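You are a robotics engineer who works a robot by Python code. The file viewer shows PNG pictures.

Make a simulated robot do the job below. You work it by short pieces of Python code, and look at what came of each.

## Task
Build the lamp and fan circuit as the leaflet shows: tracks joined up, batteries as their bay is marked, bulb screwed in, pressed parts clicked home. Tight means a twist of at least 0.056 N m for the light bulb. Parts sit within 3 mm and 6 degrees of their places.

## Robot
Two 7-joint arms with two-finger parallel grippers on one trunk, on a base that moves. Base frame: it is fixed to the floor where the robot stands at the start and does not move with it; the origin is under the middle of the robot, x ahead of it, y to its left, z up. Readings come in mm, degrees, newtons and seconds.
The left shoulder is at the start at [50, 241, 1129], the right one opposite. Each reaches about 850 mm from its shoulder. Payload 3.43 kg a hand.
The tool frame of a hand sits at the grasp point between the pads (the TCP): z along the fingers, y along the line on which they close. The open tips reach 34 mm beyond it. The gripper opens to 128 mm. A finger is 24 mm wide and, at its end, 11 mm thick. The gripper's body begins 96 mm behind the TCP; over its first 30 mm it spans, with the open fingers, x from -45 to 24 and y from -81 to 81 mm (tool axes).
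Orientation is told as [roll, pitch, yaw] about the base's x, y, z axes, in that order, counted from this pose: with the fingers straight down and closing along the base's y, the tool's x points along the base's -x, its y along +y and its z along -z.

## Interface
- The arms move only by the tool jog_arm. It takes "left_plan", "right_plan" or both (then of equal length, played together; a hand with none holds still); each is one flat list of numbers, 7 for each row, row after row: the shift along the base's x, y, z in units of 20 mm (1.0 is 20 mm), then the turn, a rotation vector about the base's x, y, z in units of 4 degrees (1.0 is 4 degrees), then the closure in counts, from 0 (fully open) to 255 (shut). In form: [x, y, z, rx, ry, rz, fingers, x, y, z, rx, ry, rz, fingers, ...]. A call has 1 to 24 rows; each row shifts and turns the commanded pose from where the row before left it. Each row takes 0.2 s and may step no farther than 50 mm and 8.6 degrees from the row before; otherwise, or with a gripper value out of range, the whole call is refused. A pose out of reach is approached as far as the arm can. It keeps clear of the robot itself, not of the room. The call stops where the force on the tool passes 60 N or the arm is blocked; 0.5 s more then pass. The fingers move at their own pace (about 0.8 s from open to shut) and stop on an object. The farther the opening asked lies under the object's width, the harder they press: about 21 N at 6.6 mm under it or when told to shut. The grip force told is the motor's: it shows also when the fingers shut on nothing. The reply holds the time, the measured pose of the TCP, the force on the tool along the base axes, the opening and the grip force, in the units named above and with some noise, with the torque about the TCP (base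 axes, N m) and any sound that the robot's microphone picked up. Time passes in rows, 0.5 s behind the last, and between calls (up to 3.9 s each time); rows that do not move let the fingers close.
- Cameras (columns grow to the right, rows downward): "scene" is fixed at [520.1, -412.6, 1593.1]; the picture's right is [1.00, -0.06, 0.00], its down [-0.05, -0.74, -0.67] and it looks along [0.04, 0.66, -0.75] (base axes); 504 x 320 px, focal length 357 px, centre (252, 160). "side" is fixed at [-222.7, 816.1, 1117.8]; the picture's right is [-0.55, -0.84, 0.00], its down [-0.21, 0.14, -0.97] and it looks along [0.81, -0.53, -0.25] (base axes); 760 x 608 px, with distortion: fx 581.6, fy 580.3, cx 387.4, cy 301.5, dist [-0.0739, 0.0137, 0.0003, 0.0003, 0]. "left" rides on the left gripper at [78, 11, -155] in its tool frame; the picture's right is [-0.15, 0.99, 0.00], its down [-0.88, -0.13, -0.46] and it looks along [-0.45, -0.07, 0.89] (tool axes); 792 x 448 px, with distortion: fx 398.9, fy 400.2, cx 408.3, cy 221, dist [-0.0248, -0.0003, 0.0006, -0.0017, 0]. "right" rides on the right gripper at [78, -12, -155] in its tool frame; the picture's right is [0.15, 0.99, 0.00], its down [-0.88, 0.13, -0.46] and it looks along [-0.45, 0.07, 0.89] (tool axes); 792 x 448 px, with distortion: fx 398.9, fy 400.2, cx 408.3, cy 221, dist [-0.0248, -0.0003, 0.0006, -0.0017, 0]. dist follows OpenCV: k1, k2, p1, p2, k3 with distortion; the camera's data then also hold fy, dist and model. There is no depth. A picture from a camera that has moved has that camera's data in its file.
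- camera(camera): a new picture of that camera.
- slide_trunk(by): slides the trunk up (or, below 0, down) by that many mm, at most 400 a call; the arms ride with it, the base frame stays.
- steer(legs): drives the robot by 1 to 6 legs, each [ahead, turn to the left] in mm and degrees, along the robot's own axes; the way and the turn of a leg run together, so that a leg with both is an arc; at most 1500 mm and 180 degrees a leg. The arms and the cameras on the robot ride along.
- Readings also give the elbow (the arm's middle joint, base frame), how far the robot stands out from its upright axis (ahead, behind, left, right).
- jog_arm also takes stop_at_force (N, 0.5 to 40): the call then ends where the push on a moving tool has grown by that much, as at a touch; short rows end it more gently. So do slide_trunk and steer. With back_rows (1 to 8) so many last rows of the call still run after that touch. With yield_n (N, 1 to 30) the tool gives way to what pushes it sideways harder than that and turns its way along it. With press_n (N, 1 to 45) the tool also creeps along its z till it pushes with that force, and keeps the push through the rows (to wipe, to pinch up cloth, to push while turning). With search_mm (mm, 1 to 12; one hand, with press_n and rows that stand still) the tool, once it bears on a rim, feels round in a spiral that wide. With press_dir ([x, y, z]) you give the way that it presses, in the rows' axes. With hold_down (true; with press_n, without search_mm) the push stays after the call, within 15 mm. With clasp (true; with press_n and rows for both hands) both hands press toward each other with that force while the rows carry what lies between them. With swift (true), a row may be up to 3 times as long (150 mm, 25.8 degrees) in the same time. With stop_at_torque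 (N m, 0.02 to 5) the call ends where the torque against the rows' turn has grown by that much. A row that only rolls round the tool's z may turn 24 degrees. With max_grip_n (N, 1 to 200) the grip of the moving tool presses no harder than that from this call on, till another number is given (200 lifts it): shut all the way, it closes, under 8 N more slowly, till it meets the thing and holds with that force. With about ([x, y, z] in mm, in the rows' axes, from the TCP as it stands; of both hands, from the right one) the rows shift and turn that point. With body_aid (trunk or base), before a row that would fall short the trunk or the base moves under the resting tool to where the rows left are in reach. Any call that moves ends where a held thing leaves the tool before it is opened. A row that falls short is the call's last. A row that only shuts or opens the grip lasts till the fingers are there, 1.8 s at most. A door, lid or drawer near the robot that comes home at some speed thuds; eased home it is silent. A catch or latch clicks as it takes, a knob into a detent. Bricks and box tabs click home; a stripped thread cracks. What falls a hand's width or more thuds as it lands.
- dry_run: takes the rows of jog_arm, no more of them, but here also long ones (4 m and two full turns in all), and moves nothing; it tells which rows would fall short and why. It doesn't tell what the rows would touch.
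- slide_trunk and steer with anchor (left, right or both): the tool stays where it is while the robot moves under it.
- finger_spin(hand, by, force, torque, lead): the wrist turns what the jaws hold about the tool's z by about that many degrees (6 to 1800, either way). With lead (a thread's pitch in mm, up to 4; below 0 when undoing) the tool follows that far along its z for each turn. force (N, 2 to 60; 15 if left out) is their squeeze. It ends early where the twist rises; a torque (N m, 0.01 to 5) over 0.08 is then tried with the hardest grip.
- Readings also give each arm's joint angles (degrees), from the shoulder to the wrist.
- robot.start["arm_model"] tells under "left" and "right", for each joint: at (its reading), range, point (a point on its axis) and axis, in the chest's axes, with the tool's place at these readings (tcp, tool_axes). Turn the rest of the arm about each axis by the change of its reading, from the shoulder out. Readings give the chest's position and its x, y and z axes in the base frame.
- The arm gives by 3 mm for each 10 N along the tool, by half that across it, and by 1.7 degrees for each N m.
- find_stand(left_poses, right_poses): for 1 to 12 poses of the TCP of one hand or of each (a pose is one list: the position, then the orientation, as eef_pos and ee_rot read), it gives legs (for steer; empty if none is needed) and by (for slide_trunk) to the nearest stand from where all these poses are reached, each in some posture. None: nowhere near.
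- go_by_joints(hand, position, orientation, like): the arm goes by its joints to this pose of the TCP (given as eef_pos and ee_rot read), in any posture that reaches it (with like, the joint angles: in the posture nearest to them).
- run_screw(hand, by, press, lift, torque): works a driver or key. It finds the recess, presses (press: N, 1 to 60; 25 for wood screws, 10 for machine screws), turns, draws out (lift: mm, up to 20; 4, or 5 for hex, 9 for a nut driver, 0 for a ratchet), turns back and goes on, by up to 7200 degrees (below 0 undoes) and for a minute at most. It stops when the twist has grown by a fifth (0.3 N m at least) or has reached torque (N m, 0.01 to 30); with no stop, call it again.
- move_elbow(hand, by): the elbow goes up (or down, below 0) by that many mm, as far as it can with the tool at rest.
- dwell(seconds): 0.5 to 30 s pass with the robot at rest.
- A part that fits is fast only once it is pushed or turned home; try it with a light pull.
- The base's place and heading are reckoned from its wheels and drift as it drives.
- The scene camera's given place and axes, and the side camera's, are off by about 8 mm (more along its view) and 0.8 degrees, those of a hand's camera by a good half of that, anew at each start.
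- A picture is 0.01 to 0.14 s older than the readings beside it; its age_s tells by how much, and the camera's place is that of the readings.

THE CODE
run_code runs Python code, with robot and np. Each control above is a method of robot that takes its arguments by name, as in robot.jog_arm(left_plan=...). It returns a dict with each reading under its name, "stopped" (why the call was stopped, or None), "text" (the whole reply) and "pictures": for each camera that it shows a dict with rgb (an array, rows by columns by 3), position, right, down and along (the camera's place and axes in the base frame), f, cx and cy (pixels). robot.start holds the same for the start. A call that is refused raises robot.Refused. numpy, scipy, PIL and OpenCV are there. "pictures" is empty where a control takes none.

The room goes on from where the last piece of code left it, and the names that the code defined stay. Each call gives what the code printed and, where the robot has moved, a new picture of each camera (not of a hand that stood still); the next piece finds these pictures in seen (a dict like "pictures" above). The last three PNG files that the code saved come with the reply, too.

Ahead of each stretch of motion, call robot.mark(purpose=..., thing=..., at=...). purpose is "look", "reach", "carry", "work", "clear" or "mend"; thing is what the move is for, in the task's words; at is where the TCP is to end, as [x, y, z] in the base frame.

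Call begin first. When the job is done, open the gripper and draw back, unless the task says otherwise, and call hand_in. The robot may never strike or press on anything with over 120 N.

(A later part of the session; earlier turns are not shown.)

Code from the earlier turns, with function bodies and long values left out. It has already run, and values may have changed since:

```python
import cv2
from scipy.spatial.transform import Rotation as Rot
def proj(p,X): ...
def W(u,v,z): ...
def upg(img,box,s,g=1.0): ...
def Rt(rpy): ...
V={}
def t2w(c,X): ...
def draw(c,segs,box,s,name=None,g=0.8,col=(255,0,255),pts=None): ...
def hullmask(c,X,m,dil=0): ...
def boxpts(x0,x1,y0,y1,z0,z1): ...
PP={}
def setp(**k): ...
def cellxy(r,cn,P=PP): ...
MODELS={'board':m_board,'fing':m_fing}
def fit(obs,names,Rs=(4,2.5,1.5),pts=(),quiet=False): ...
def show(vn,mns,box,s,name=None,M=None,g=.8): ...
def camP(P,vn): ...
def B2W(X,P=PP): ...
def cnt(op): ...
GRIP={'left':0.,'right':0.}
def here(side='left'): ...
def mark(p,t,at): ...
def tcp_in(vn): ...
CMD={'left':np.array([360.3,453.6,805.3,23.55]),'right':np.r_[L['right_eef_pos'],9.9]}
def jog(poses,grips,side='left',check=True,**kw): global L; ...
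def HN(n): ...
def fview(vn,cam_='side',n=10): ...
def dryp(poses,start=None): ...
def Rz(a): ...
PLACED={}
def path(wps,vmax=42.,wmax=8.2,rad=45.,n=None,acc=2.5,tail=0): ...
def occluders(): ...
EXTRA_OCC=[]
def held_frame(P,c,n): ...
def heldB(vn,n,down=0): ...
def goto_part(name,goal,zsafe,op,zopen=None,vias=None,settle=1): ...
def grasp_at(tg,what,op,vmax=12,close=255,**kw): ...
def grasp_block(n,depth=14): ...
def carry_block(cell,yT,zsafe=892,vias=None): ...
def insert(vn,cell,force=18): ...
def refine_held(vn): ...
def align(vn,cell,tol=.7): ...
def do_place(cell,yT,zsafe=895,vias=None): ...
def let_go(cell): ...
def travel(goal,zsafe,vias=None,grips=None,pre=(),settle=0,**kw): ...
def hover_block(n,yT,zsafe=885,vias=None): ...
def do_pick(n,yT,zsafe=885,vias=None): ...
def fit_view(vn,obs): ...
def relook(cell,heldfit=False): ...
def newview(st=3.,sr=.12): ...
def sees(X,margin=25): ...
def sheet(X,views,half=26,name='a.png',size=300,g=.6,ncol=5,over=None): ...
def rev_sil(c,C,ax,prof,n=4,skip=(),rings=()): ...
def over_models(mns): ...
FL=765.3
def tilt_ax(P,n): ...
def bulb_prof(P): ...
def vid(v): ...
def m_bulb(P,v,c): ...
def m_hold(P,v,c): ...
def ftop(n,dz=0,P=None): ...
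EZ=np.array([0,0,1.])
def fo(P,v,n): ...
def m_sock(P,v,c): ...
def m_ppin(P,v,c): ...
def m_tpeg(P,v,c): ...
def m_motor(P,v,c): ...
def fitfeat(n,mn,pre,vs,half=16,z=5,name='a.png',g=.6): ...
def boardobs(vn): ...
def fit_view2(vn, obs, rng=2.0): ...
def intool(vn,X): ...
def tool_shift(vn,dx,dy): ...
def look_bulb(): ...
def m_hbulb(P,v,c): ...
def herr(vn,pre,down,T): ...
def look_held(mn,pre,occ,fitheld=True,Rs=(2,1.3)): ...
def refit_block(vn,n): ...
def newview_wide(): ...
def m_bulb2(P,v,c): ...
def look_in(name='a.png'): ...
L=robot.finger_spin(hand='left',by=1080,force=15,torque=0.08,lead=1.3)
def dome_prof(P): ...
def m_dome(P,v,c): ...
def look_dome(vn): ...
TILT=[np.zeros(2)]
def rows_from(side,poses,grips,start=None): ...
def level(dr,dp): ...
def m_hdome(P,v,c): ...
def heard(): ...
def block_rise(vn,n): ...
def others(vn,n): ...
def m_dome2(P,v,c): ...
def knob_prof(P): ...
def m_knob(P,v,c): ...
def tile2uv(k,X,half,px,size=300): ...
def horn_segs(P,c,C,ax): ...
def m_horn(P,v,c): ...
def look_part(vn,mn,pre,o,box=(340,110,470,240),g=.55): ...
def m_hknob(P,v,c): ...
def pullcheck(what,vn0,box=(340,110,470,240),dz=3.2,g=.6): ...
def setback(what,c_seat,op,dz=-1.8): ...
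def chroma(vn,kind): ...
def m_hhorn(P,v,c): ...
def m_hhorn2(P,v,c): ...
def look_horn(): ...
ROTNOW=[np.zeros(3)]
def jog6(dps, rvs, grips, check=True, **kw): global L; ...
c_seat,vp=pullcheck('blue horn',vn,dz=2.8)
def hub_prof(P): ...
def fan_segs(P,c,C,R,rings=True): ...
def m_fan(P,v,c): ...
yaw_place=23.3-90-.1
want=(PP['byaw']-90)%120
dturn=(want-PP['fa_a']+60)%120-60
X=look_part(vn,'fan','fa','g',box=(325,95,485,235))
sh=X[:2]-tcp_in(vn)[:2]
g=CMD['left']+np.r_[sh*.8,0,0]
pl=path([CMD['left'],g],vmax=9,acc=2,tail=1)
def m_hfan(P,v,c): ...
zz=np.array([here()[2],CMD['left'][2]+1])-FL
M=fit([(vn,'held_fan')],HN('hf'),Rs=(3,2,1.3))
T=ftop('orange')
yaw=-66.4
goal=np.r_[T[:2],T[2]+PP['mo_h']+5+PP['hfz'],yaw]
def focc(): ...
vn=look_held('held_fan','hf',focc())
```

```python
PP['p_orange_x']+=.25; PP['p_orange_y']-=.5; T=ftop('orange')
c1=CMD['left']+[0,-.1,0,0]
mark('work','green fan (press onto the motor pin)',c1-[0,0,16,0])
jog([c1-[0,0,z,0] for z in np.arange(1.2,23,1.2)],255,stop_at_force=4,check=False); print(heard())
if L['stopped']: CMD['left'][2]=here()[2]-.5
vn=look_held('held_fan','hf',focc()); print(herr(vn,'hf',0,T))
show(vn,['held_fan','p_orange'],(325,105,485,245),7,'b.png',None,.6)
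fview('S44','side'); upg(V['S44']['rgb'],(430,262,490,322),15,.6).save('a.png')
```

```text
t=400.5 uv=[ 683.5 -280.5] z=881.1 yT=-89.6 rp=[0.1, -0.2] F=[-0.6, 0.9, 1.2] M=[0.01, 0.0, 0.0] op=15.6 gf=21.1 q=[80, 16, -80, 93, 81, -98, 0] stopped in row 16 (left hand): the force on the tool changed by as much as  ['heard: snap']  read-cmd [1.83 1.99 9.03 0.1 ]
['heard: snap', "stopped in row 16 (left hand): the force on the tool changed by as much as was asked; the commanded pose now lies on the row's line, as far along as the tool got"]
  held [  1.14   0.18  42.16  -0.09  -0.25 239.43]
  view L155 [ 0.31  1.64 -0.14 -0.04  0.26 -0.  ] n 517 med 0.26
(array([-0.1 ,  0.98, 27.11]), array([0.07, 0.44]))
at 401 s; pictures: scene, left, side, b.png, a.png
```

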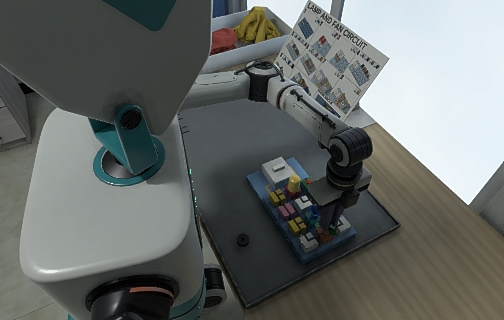

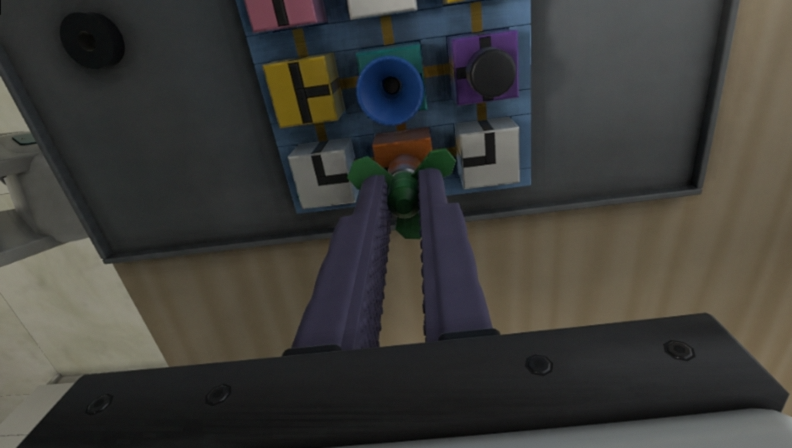

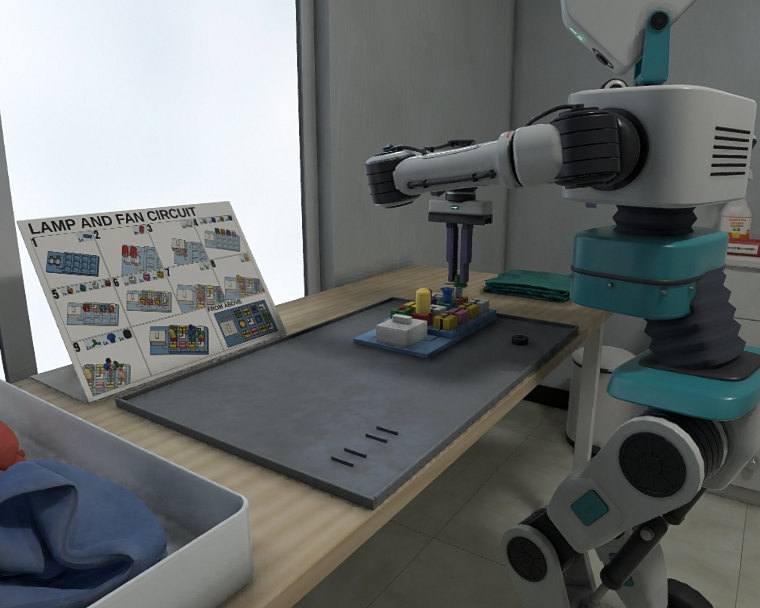

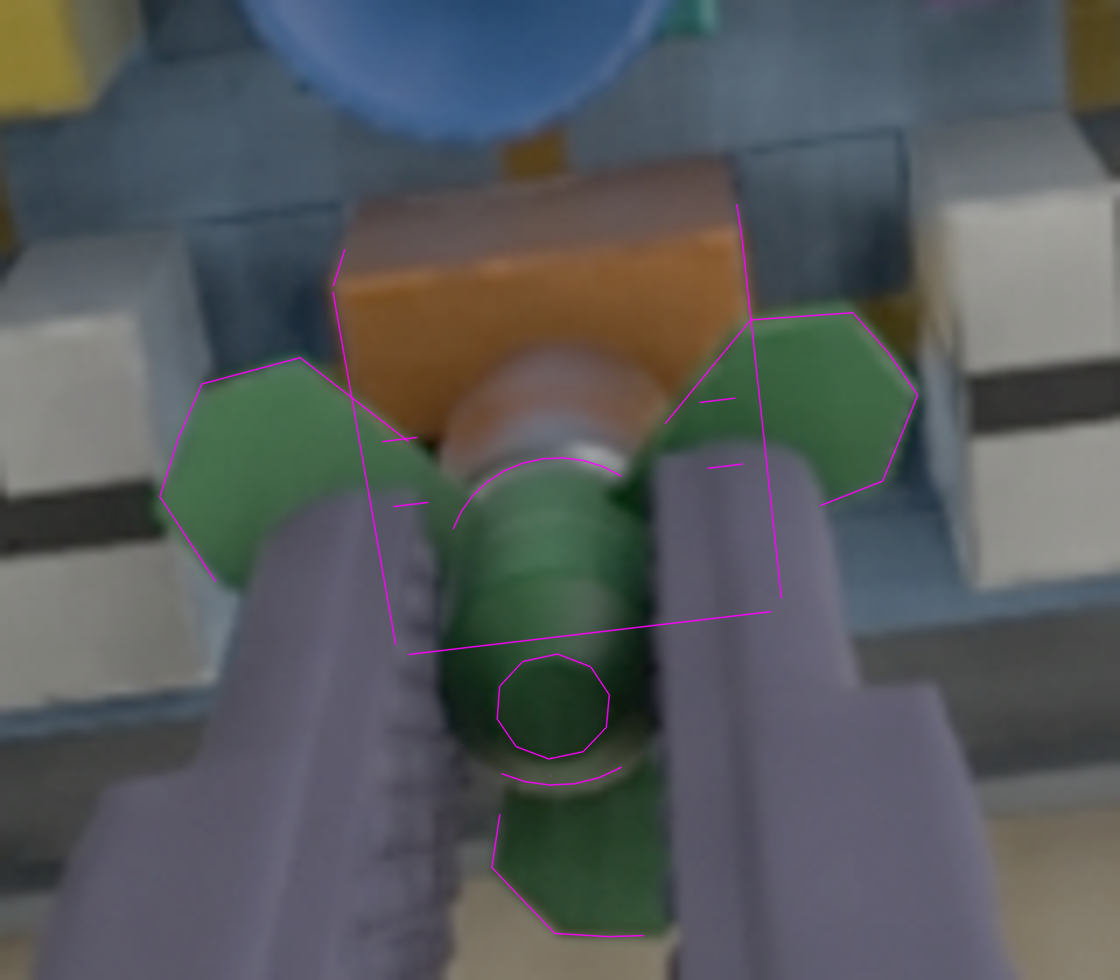

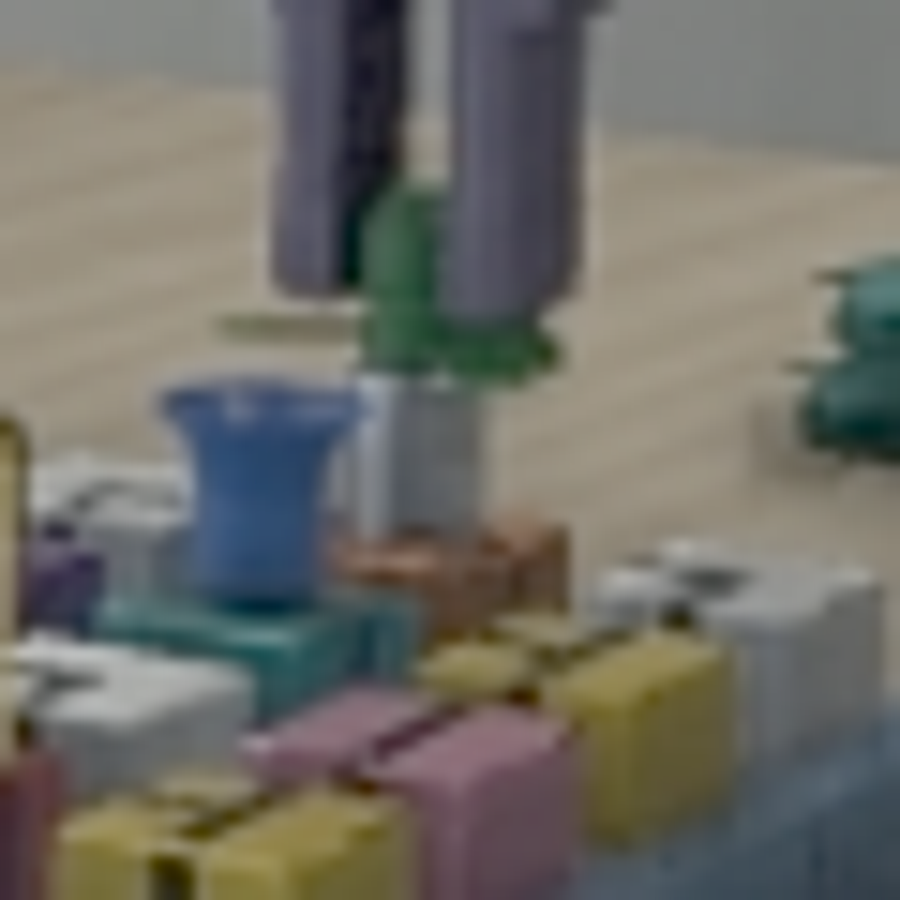

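```python
c_seat,vp=pullcheck('green fan',vn,dz=2.8,box=(340,100,470,230))
```

```text
t=401.6 uv=[ 682.7 -281.4] z=881.1 yT=-89.6 rp=[0.1, -0.2] F=[0.1, 0.4, -0.7] M=[0.04, -0.01, -0.03] op=15.6 gf=21.3 q=[80, 15, -80, 93, 81, -98, -1]    read-cmd [ 1.43  0.89 -2.3   0.1 ]
[] rose 0.0
at 402 s; pictures: scene, side, a.png
```

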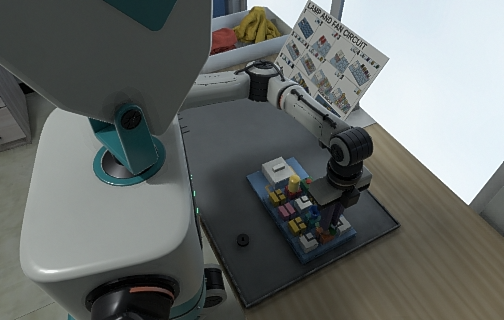

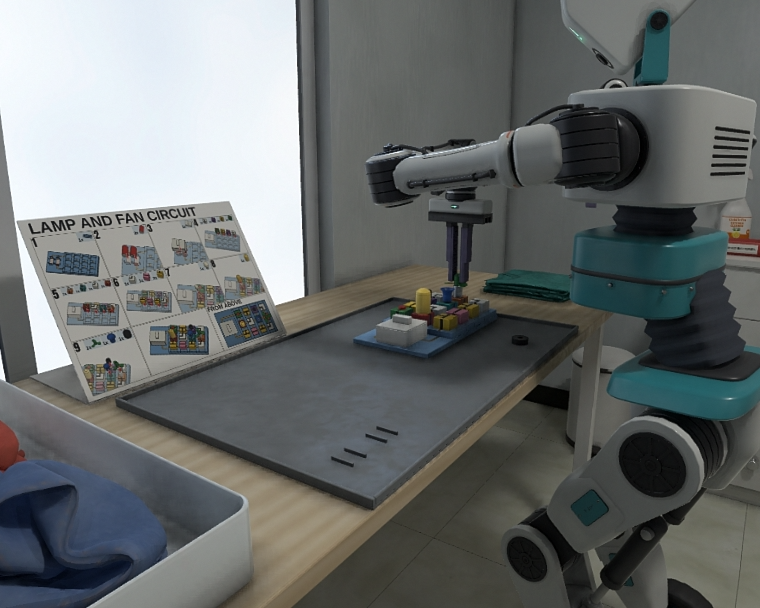

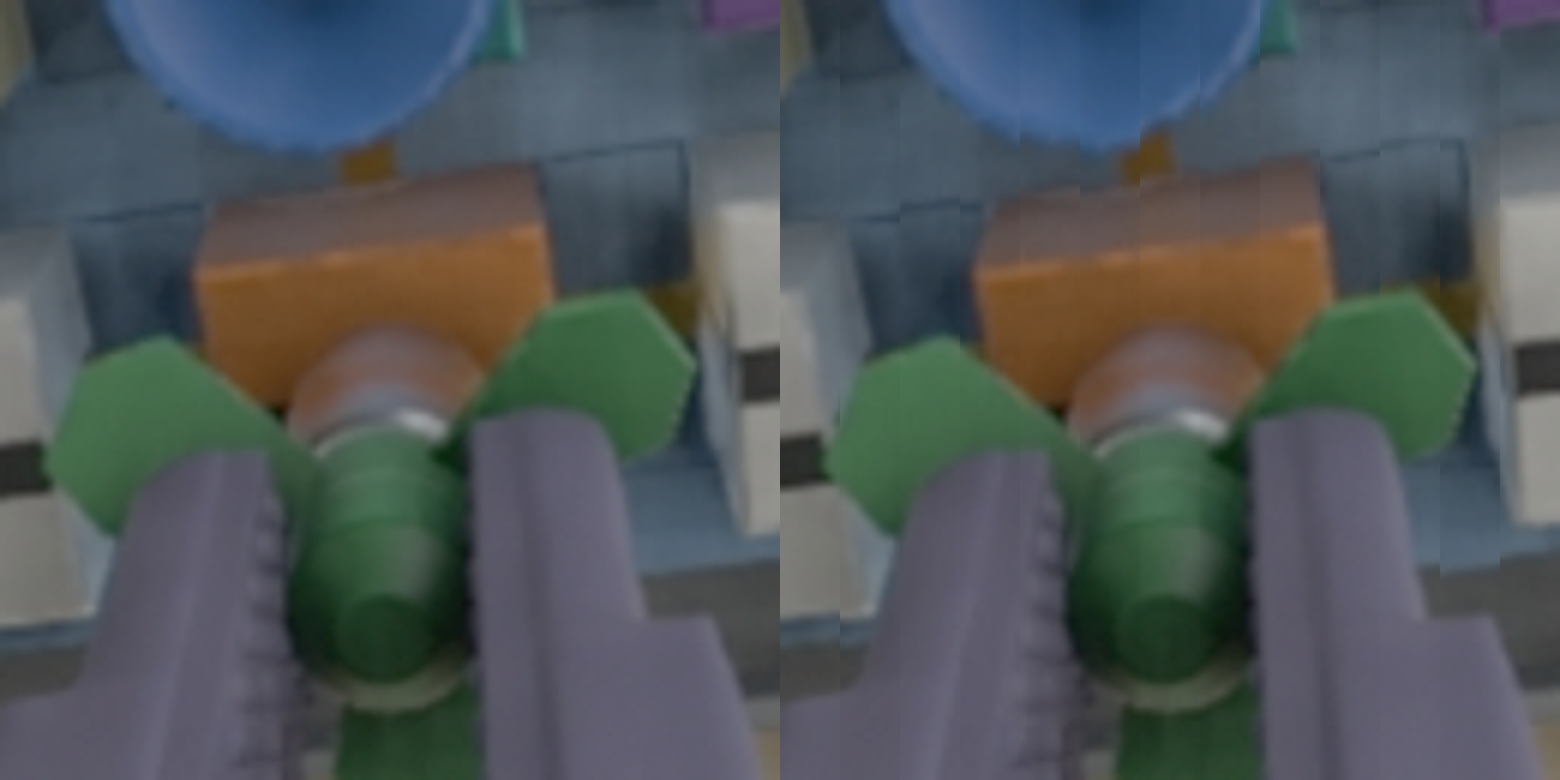

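```python
setback('green fan',c_seat,28,dz=-1.)
goal=np.r_[W(672,-75,0)[:2],1000,CMD['left'][3]]
c0=CMD['left'].copy()
pl=path([c0,c0+[0,0,75,0],goal],vmax=38,rad=40,acc=2.2,tail=1)
print(len(pl),dryp(pl))
mark('clear','finished circuit',goal)
g0=GRIP['left']; jog(pl,[g0 if p[2]<c0[2]+28 else 0 for p in pl]); print(heard())
vn=newview(); vfin=vn
upg(V[vn]['rgb'],(250,0,570,345),4,.75).save('a.png')
fview('S45','side'); upg(V['S45']['rgb'],(345,265,510,365),9,.7).save('b.png')
fview('C45','scene'); upg(V['C45']['rgb'],(235,145,375,275),8,.75).save('c.png')
```

```text
t=403.2 uv=[ 683.  -281.6] z=878.4 yT=-89.6 rp=[0.0, -0.2] F=[0.7, 0.2, 3.0] M=[-0.04, 0.07, 0.0] op=28.2 gf=0.1 q=[80, 15, -80, 93, 81, -98, -1]    read-cmd [ 1.83  0.79 -1.2   0.1 ]
[]
11 ok
t=405.7 uv=[673.8 -76.5] z=1000.1 yT=-89.6 rp=[0.0, -0.2] F=[-0.1, -0.4, -1.0] M=[0.01, 0.01, 0.02] op=128.0 gf=0.1 q=[98, 53, -78, 116, 103, -104, -10]    read-cmd [ 2.24 -0.62  0.1   0.1 ]
[]
at 406 s; pictures: scene, left, side, a.png, b.png, c.png
```

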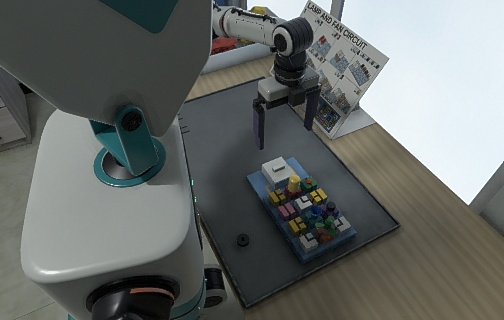

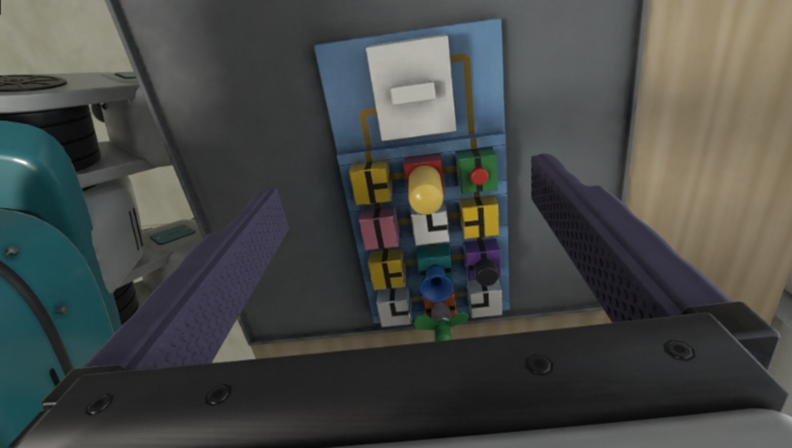

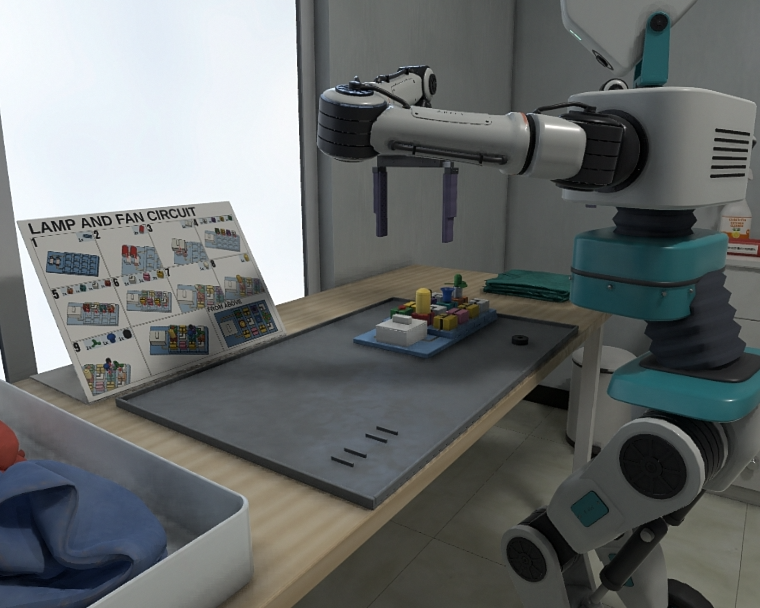

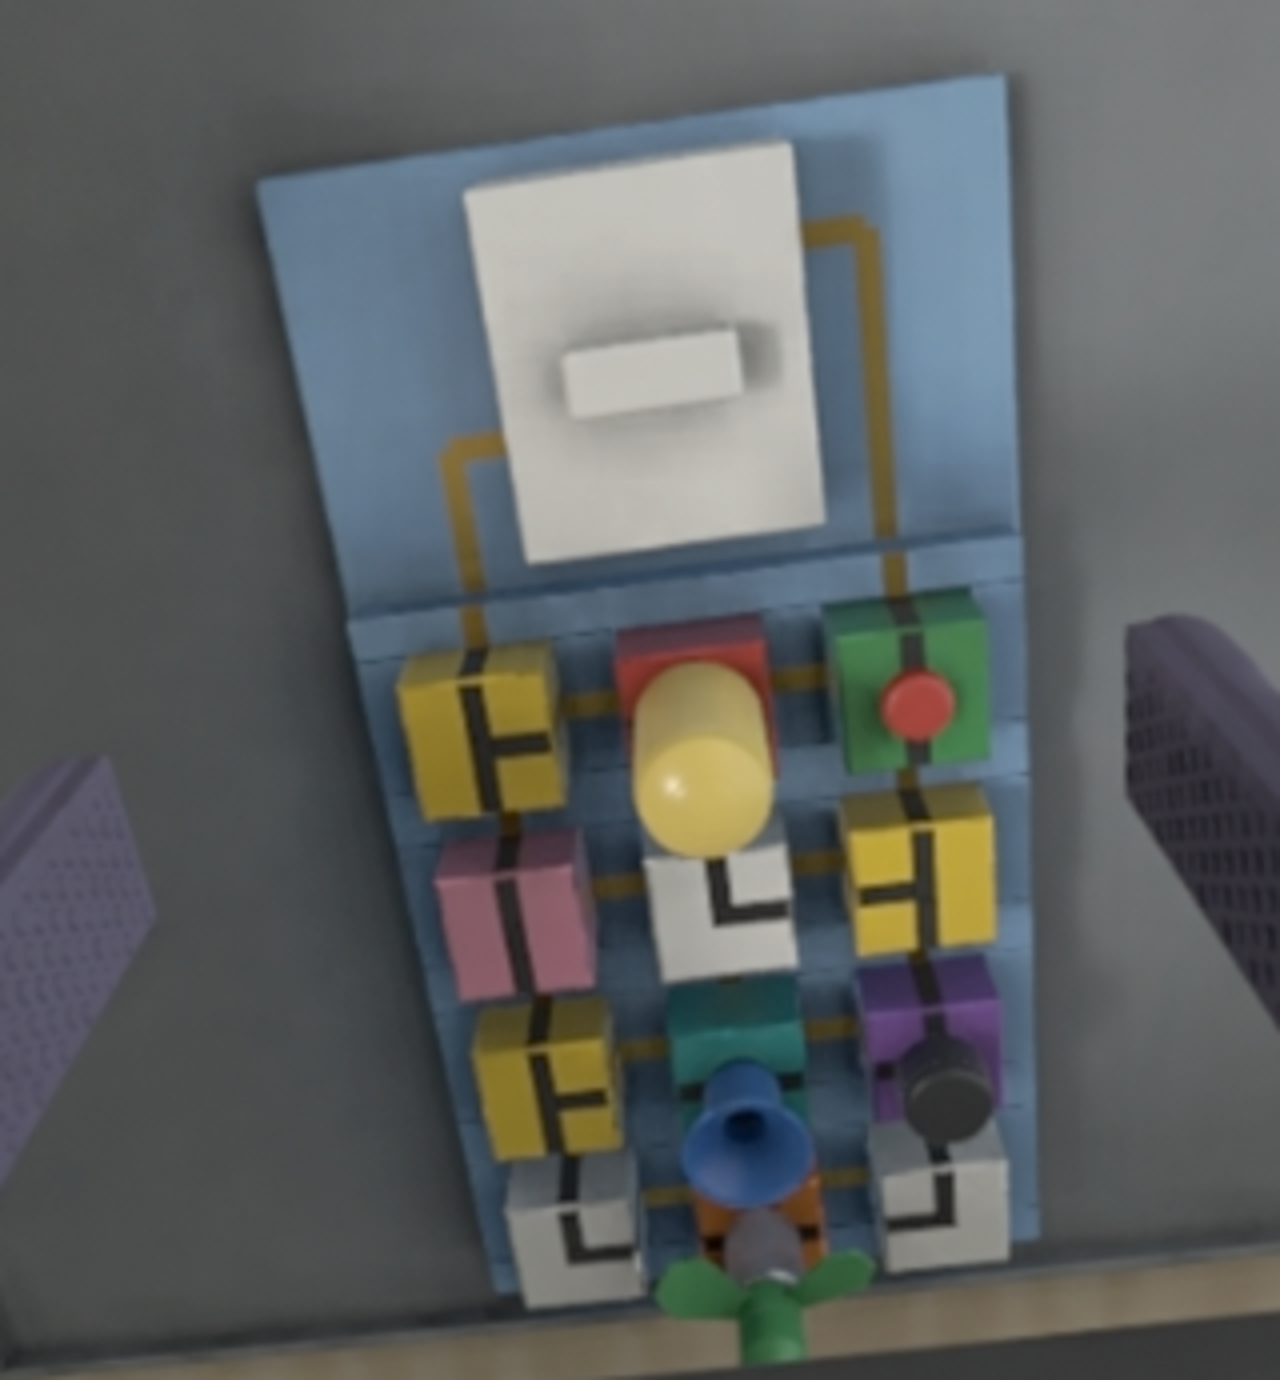

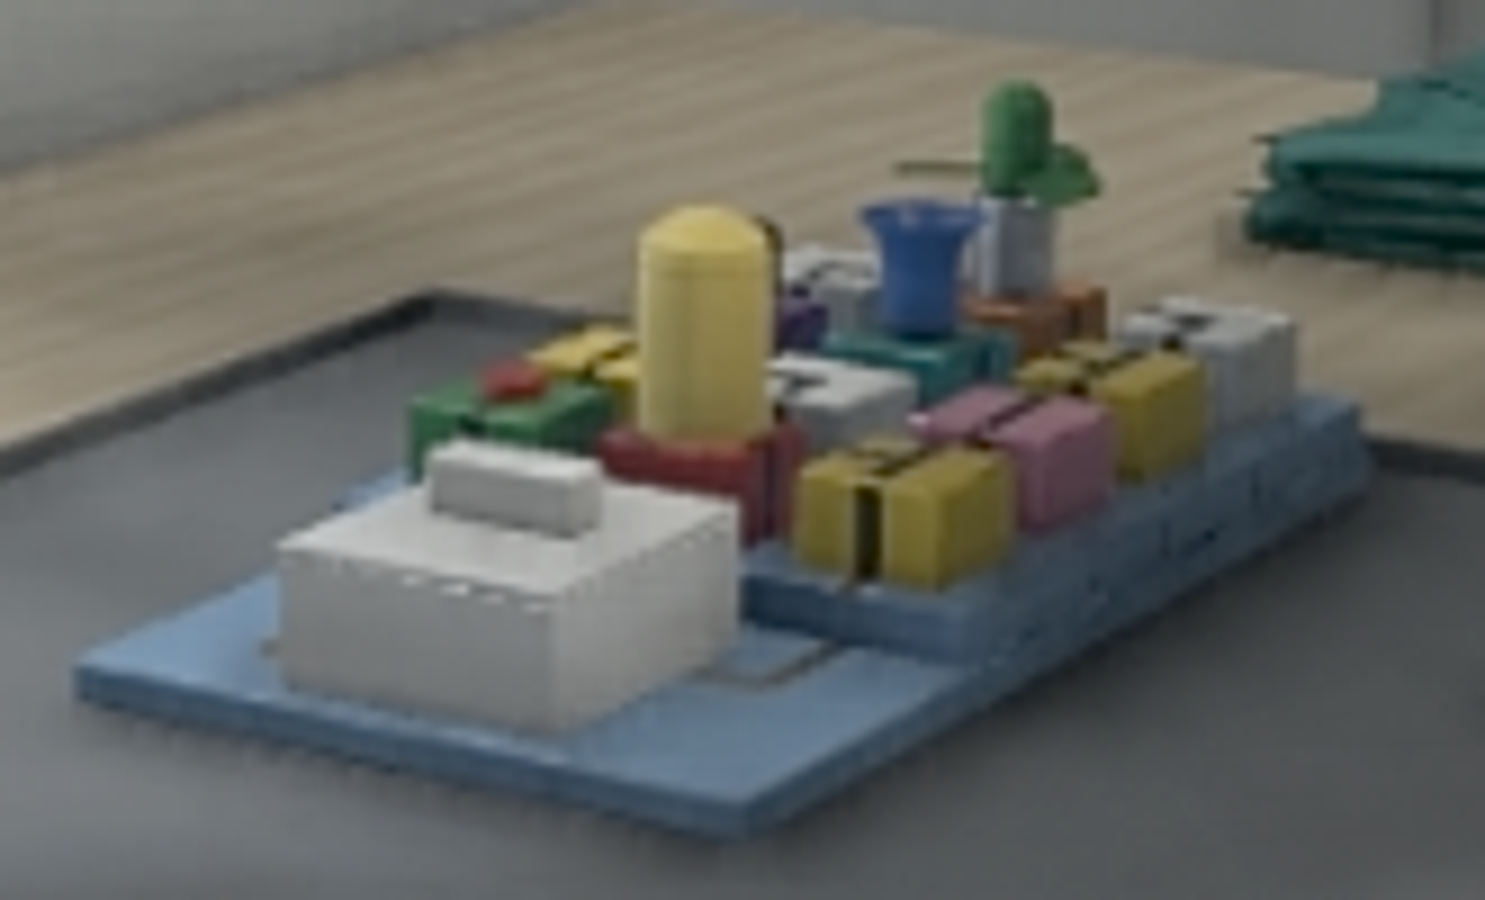

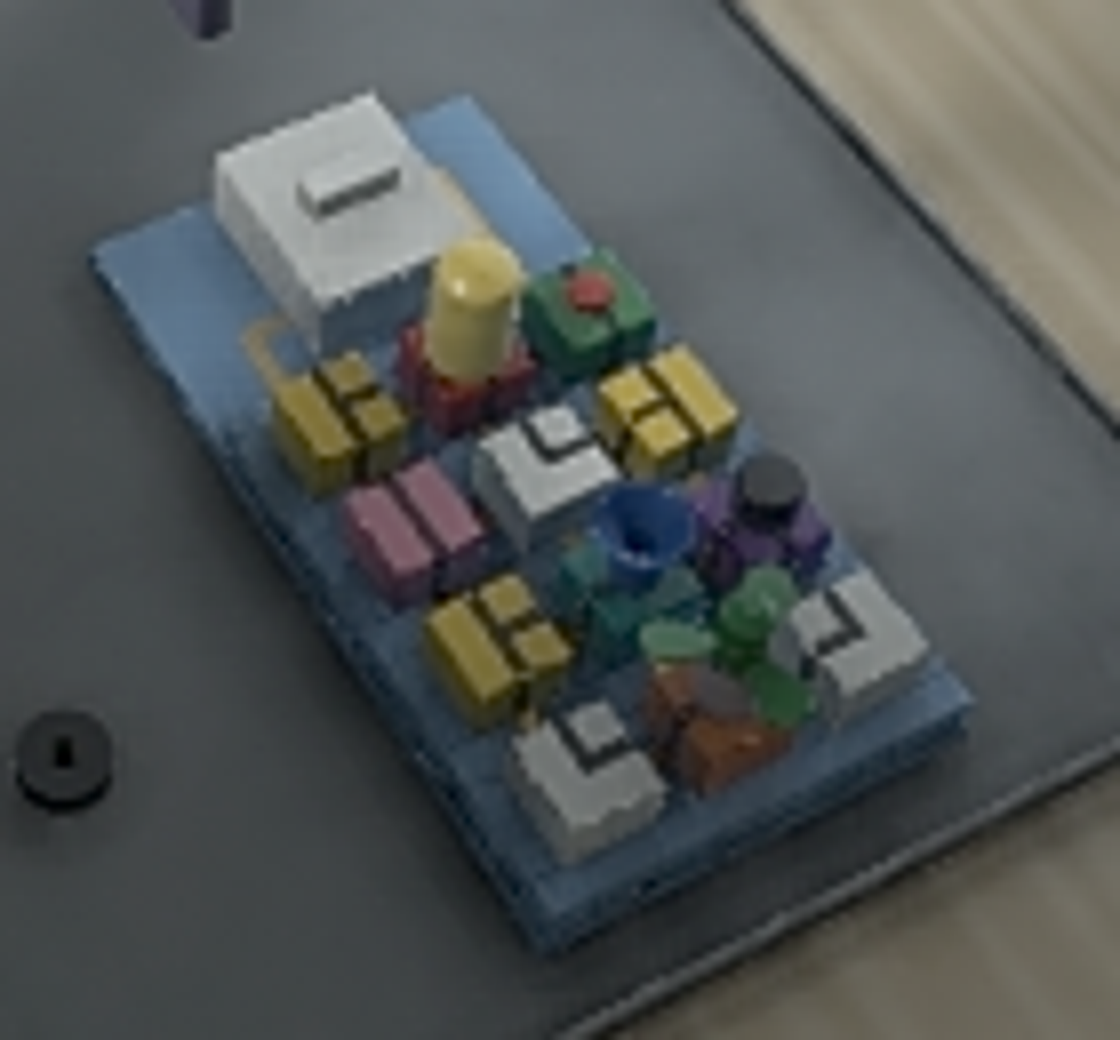

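```python
vn=vfin; V[vn]['occ']=occluders()+[boxpts(-31,31,-31,31,26,52)+ftop('orange')]
fit_view2(vn,boardobs(vn))
def m_fin(kind,n):
    def m(P,v,c):
        k='z'+kind; C=ftop(n,P[k+'_h'],P)+[P[k+'_x'],P[k+'_y'],0]; ax=tilt_ax(P,k)
        if kind=='fan':
            Rr=Rot.align_vectors([ax],[EZ])[0].as_matrix()@Rz(P[k+'_a']); return fan_segs(P,c,C,Rr,rings=False)
        if kind=='horn': return horn_segs(P,c,C,ax)
        return rev_sil(c,C,ax,dome_prof(P) if kind=='dome' else knob_prof(P),n=6)
    m.trim=.1; MODELS['fin_'+kind]=m
V[vn]['occ']=[]
for kind,n,h in(('dome','red',0),('knob','purple',3),('horn','teal',3),('fan','orange',26)):
    m_fin(kind,n); k='z'+kind
    setp(**{k+'_h':(h,2),k+'_x':(0,.7),k+'_y':(0,.7),k+'_tx':(0,2),k+'_ty':(0,2),k+'_a':(53,4)})
    M=fit([(vn,'fin_'+kind)]+([('S45','fin_'+kind)] if kind!='knob' else []),[k+s for s in('_h','_x','_y','_tx','_ty')]+[k+'_a']*(kind=='fan'),Rs=(2,1.5,1.2))
mods=['fin_'+k for k in('dome','knob','horn','fan')]
show(vn,mods+['p_'+k for k in PLACED.values()],(335,135,525,350),5.5,'a.png',None,.75)
c=camP(PP,'S45'); segs=np.vstack([MODELS[m](PP,V['S45'],c) for m in ['fin_dome','fin_horn','fin_fan']])
tops=[]
for cell in PLACED:
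    a,b=cellxy(*cell); q=B2W(np.array([[a-17,b-17,22.2],[a+17,b-17,22.2],[a+17,b+17,22.2],[a-17,b+17,22.2],[a-17,b-17,22.2]])); tops+=[[p0,p1] for p0,p1 in zip(q[:-1],q[1:])]
draw(c,np.vstack([segs,np.array(tops)]),(380,268,500,340),12,'b.png',g=.7);
```

```text
view L157 [ 1.09  0.92 -0.55 -0.02 -0.03 -0.11] n 573 med 0.22
zdome_h=0.86(0.62) zdome_x=0.29(0.26) zdome_y=0.62(0.33) zdome_tx=0.02(0.51) zdome_ty=0.09(0.66)
L157/fin_dome:n47,m0.12 S45/fin_dome:n26,m0.34
zknob_h=3.14(0.97) zknob_x=-0.12(0.44) zknob_y=-0.16(0.55) zknob_tx=0.45(1.72) zknob_ty=0.39(1.84)
L157/fin_knob:n28,m0.25
zhorn_h=3.95(0.41) zhorn_x=0.39(0.34) zhorn_y=-0.02(0.37) zhorn_tx=-0.39(0.80) zhorn_ty=0.50(0.80)
L157/fin_horn:n50,m0.21 S45/fin_horn:n36,m0.23
zfan_h=26.61(0.49) zfan_x=0.32(0.35) zfan_y=0.34(0.40) zfan_tx=-2.55(1.24) zfan_ty=-0.73(1.27) zfan_a=54.25(1.38)
L157/fin_fan:n42,m0.17 S45/fin_fan:n35,m0.36
at 406 s; pictures: a.png, b.png
```

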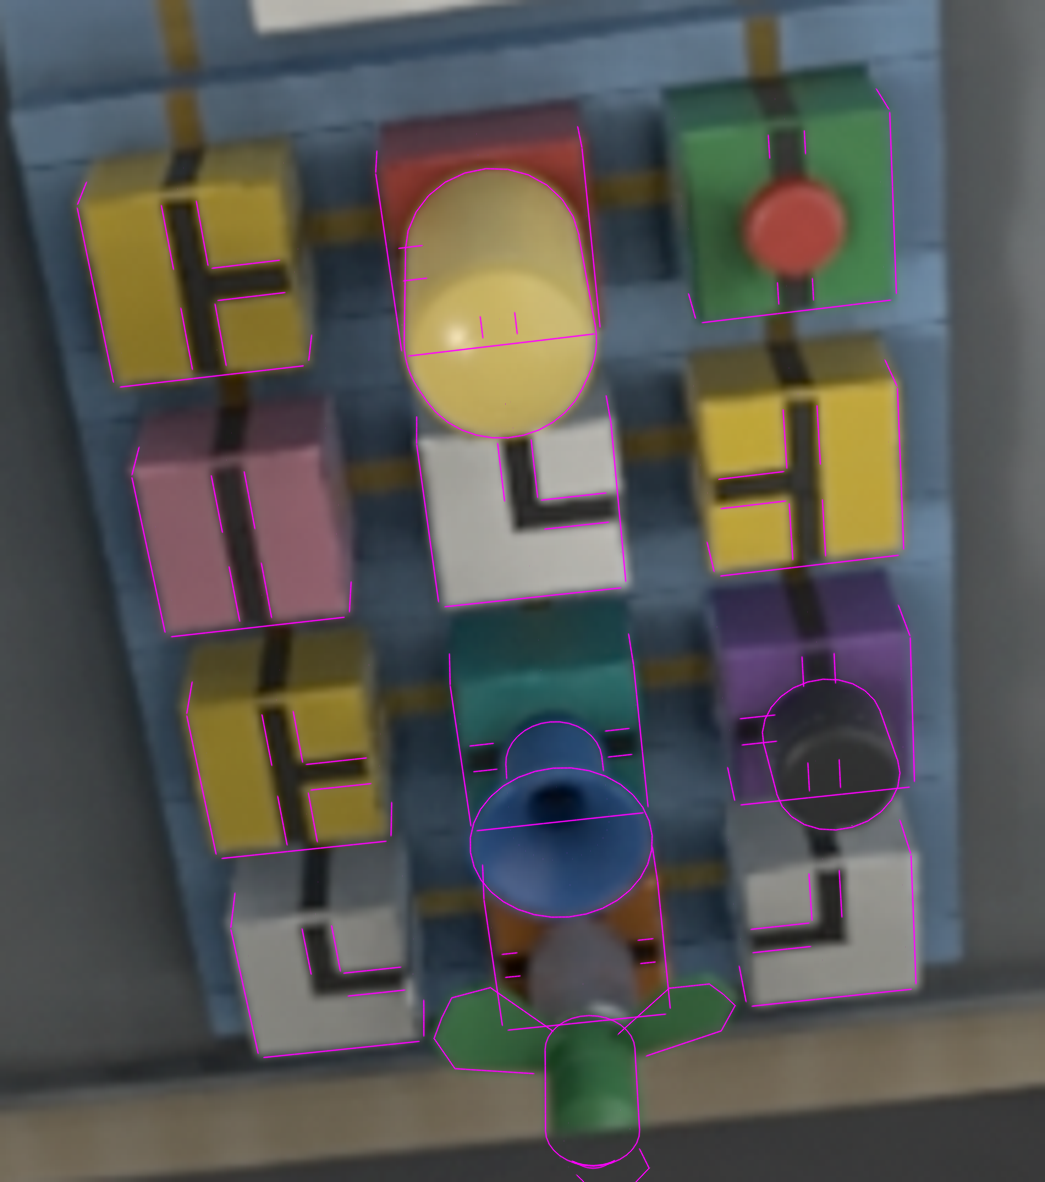

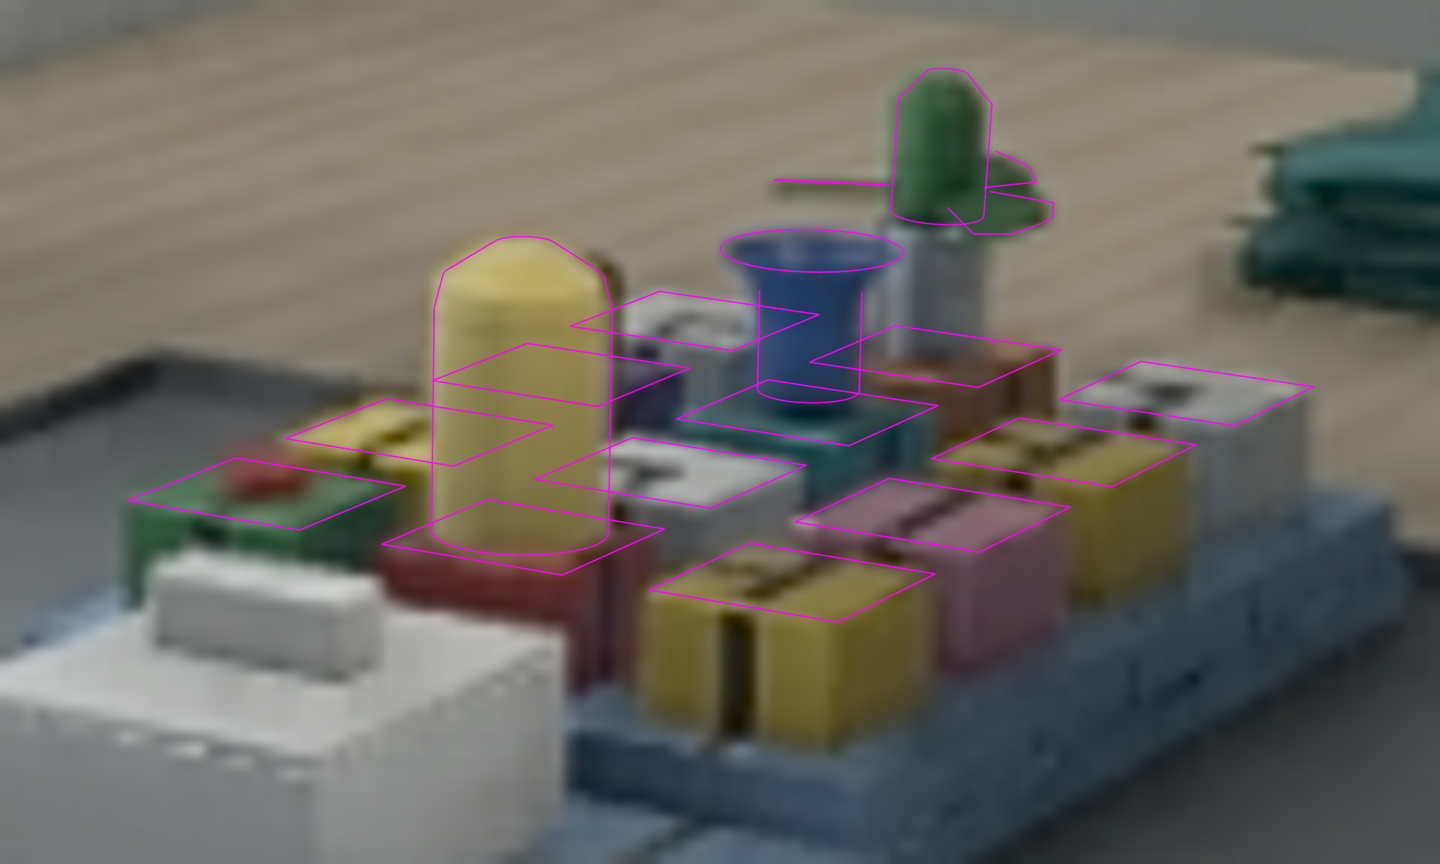

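Request:
hand_in()

```text
Handed in.
```

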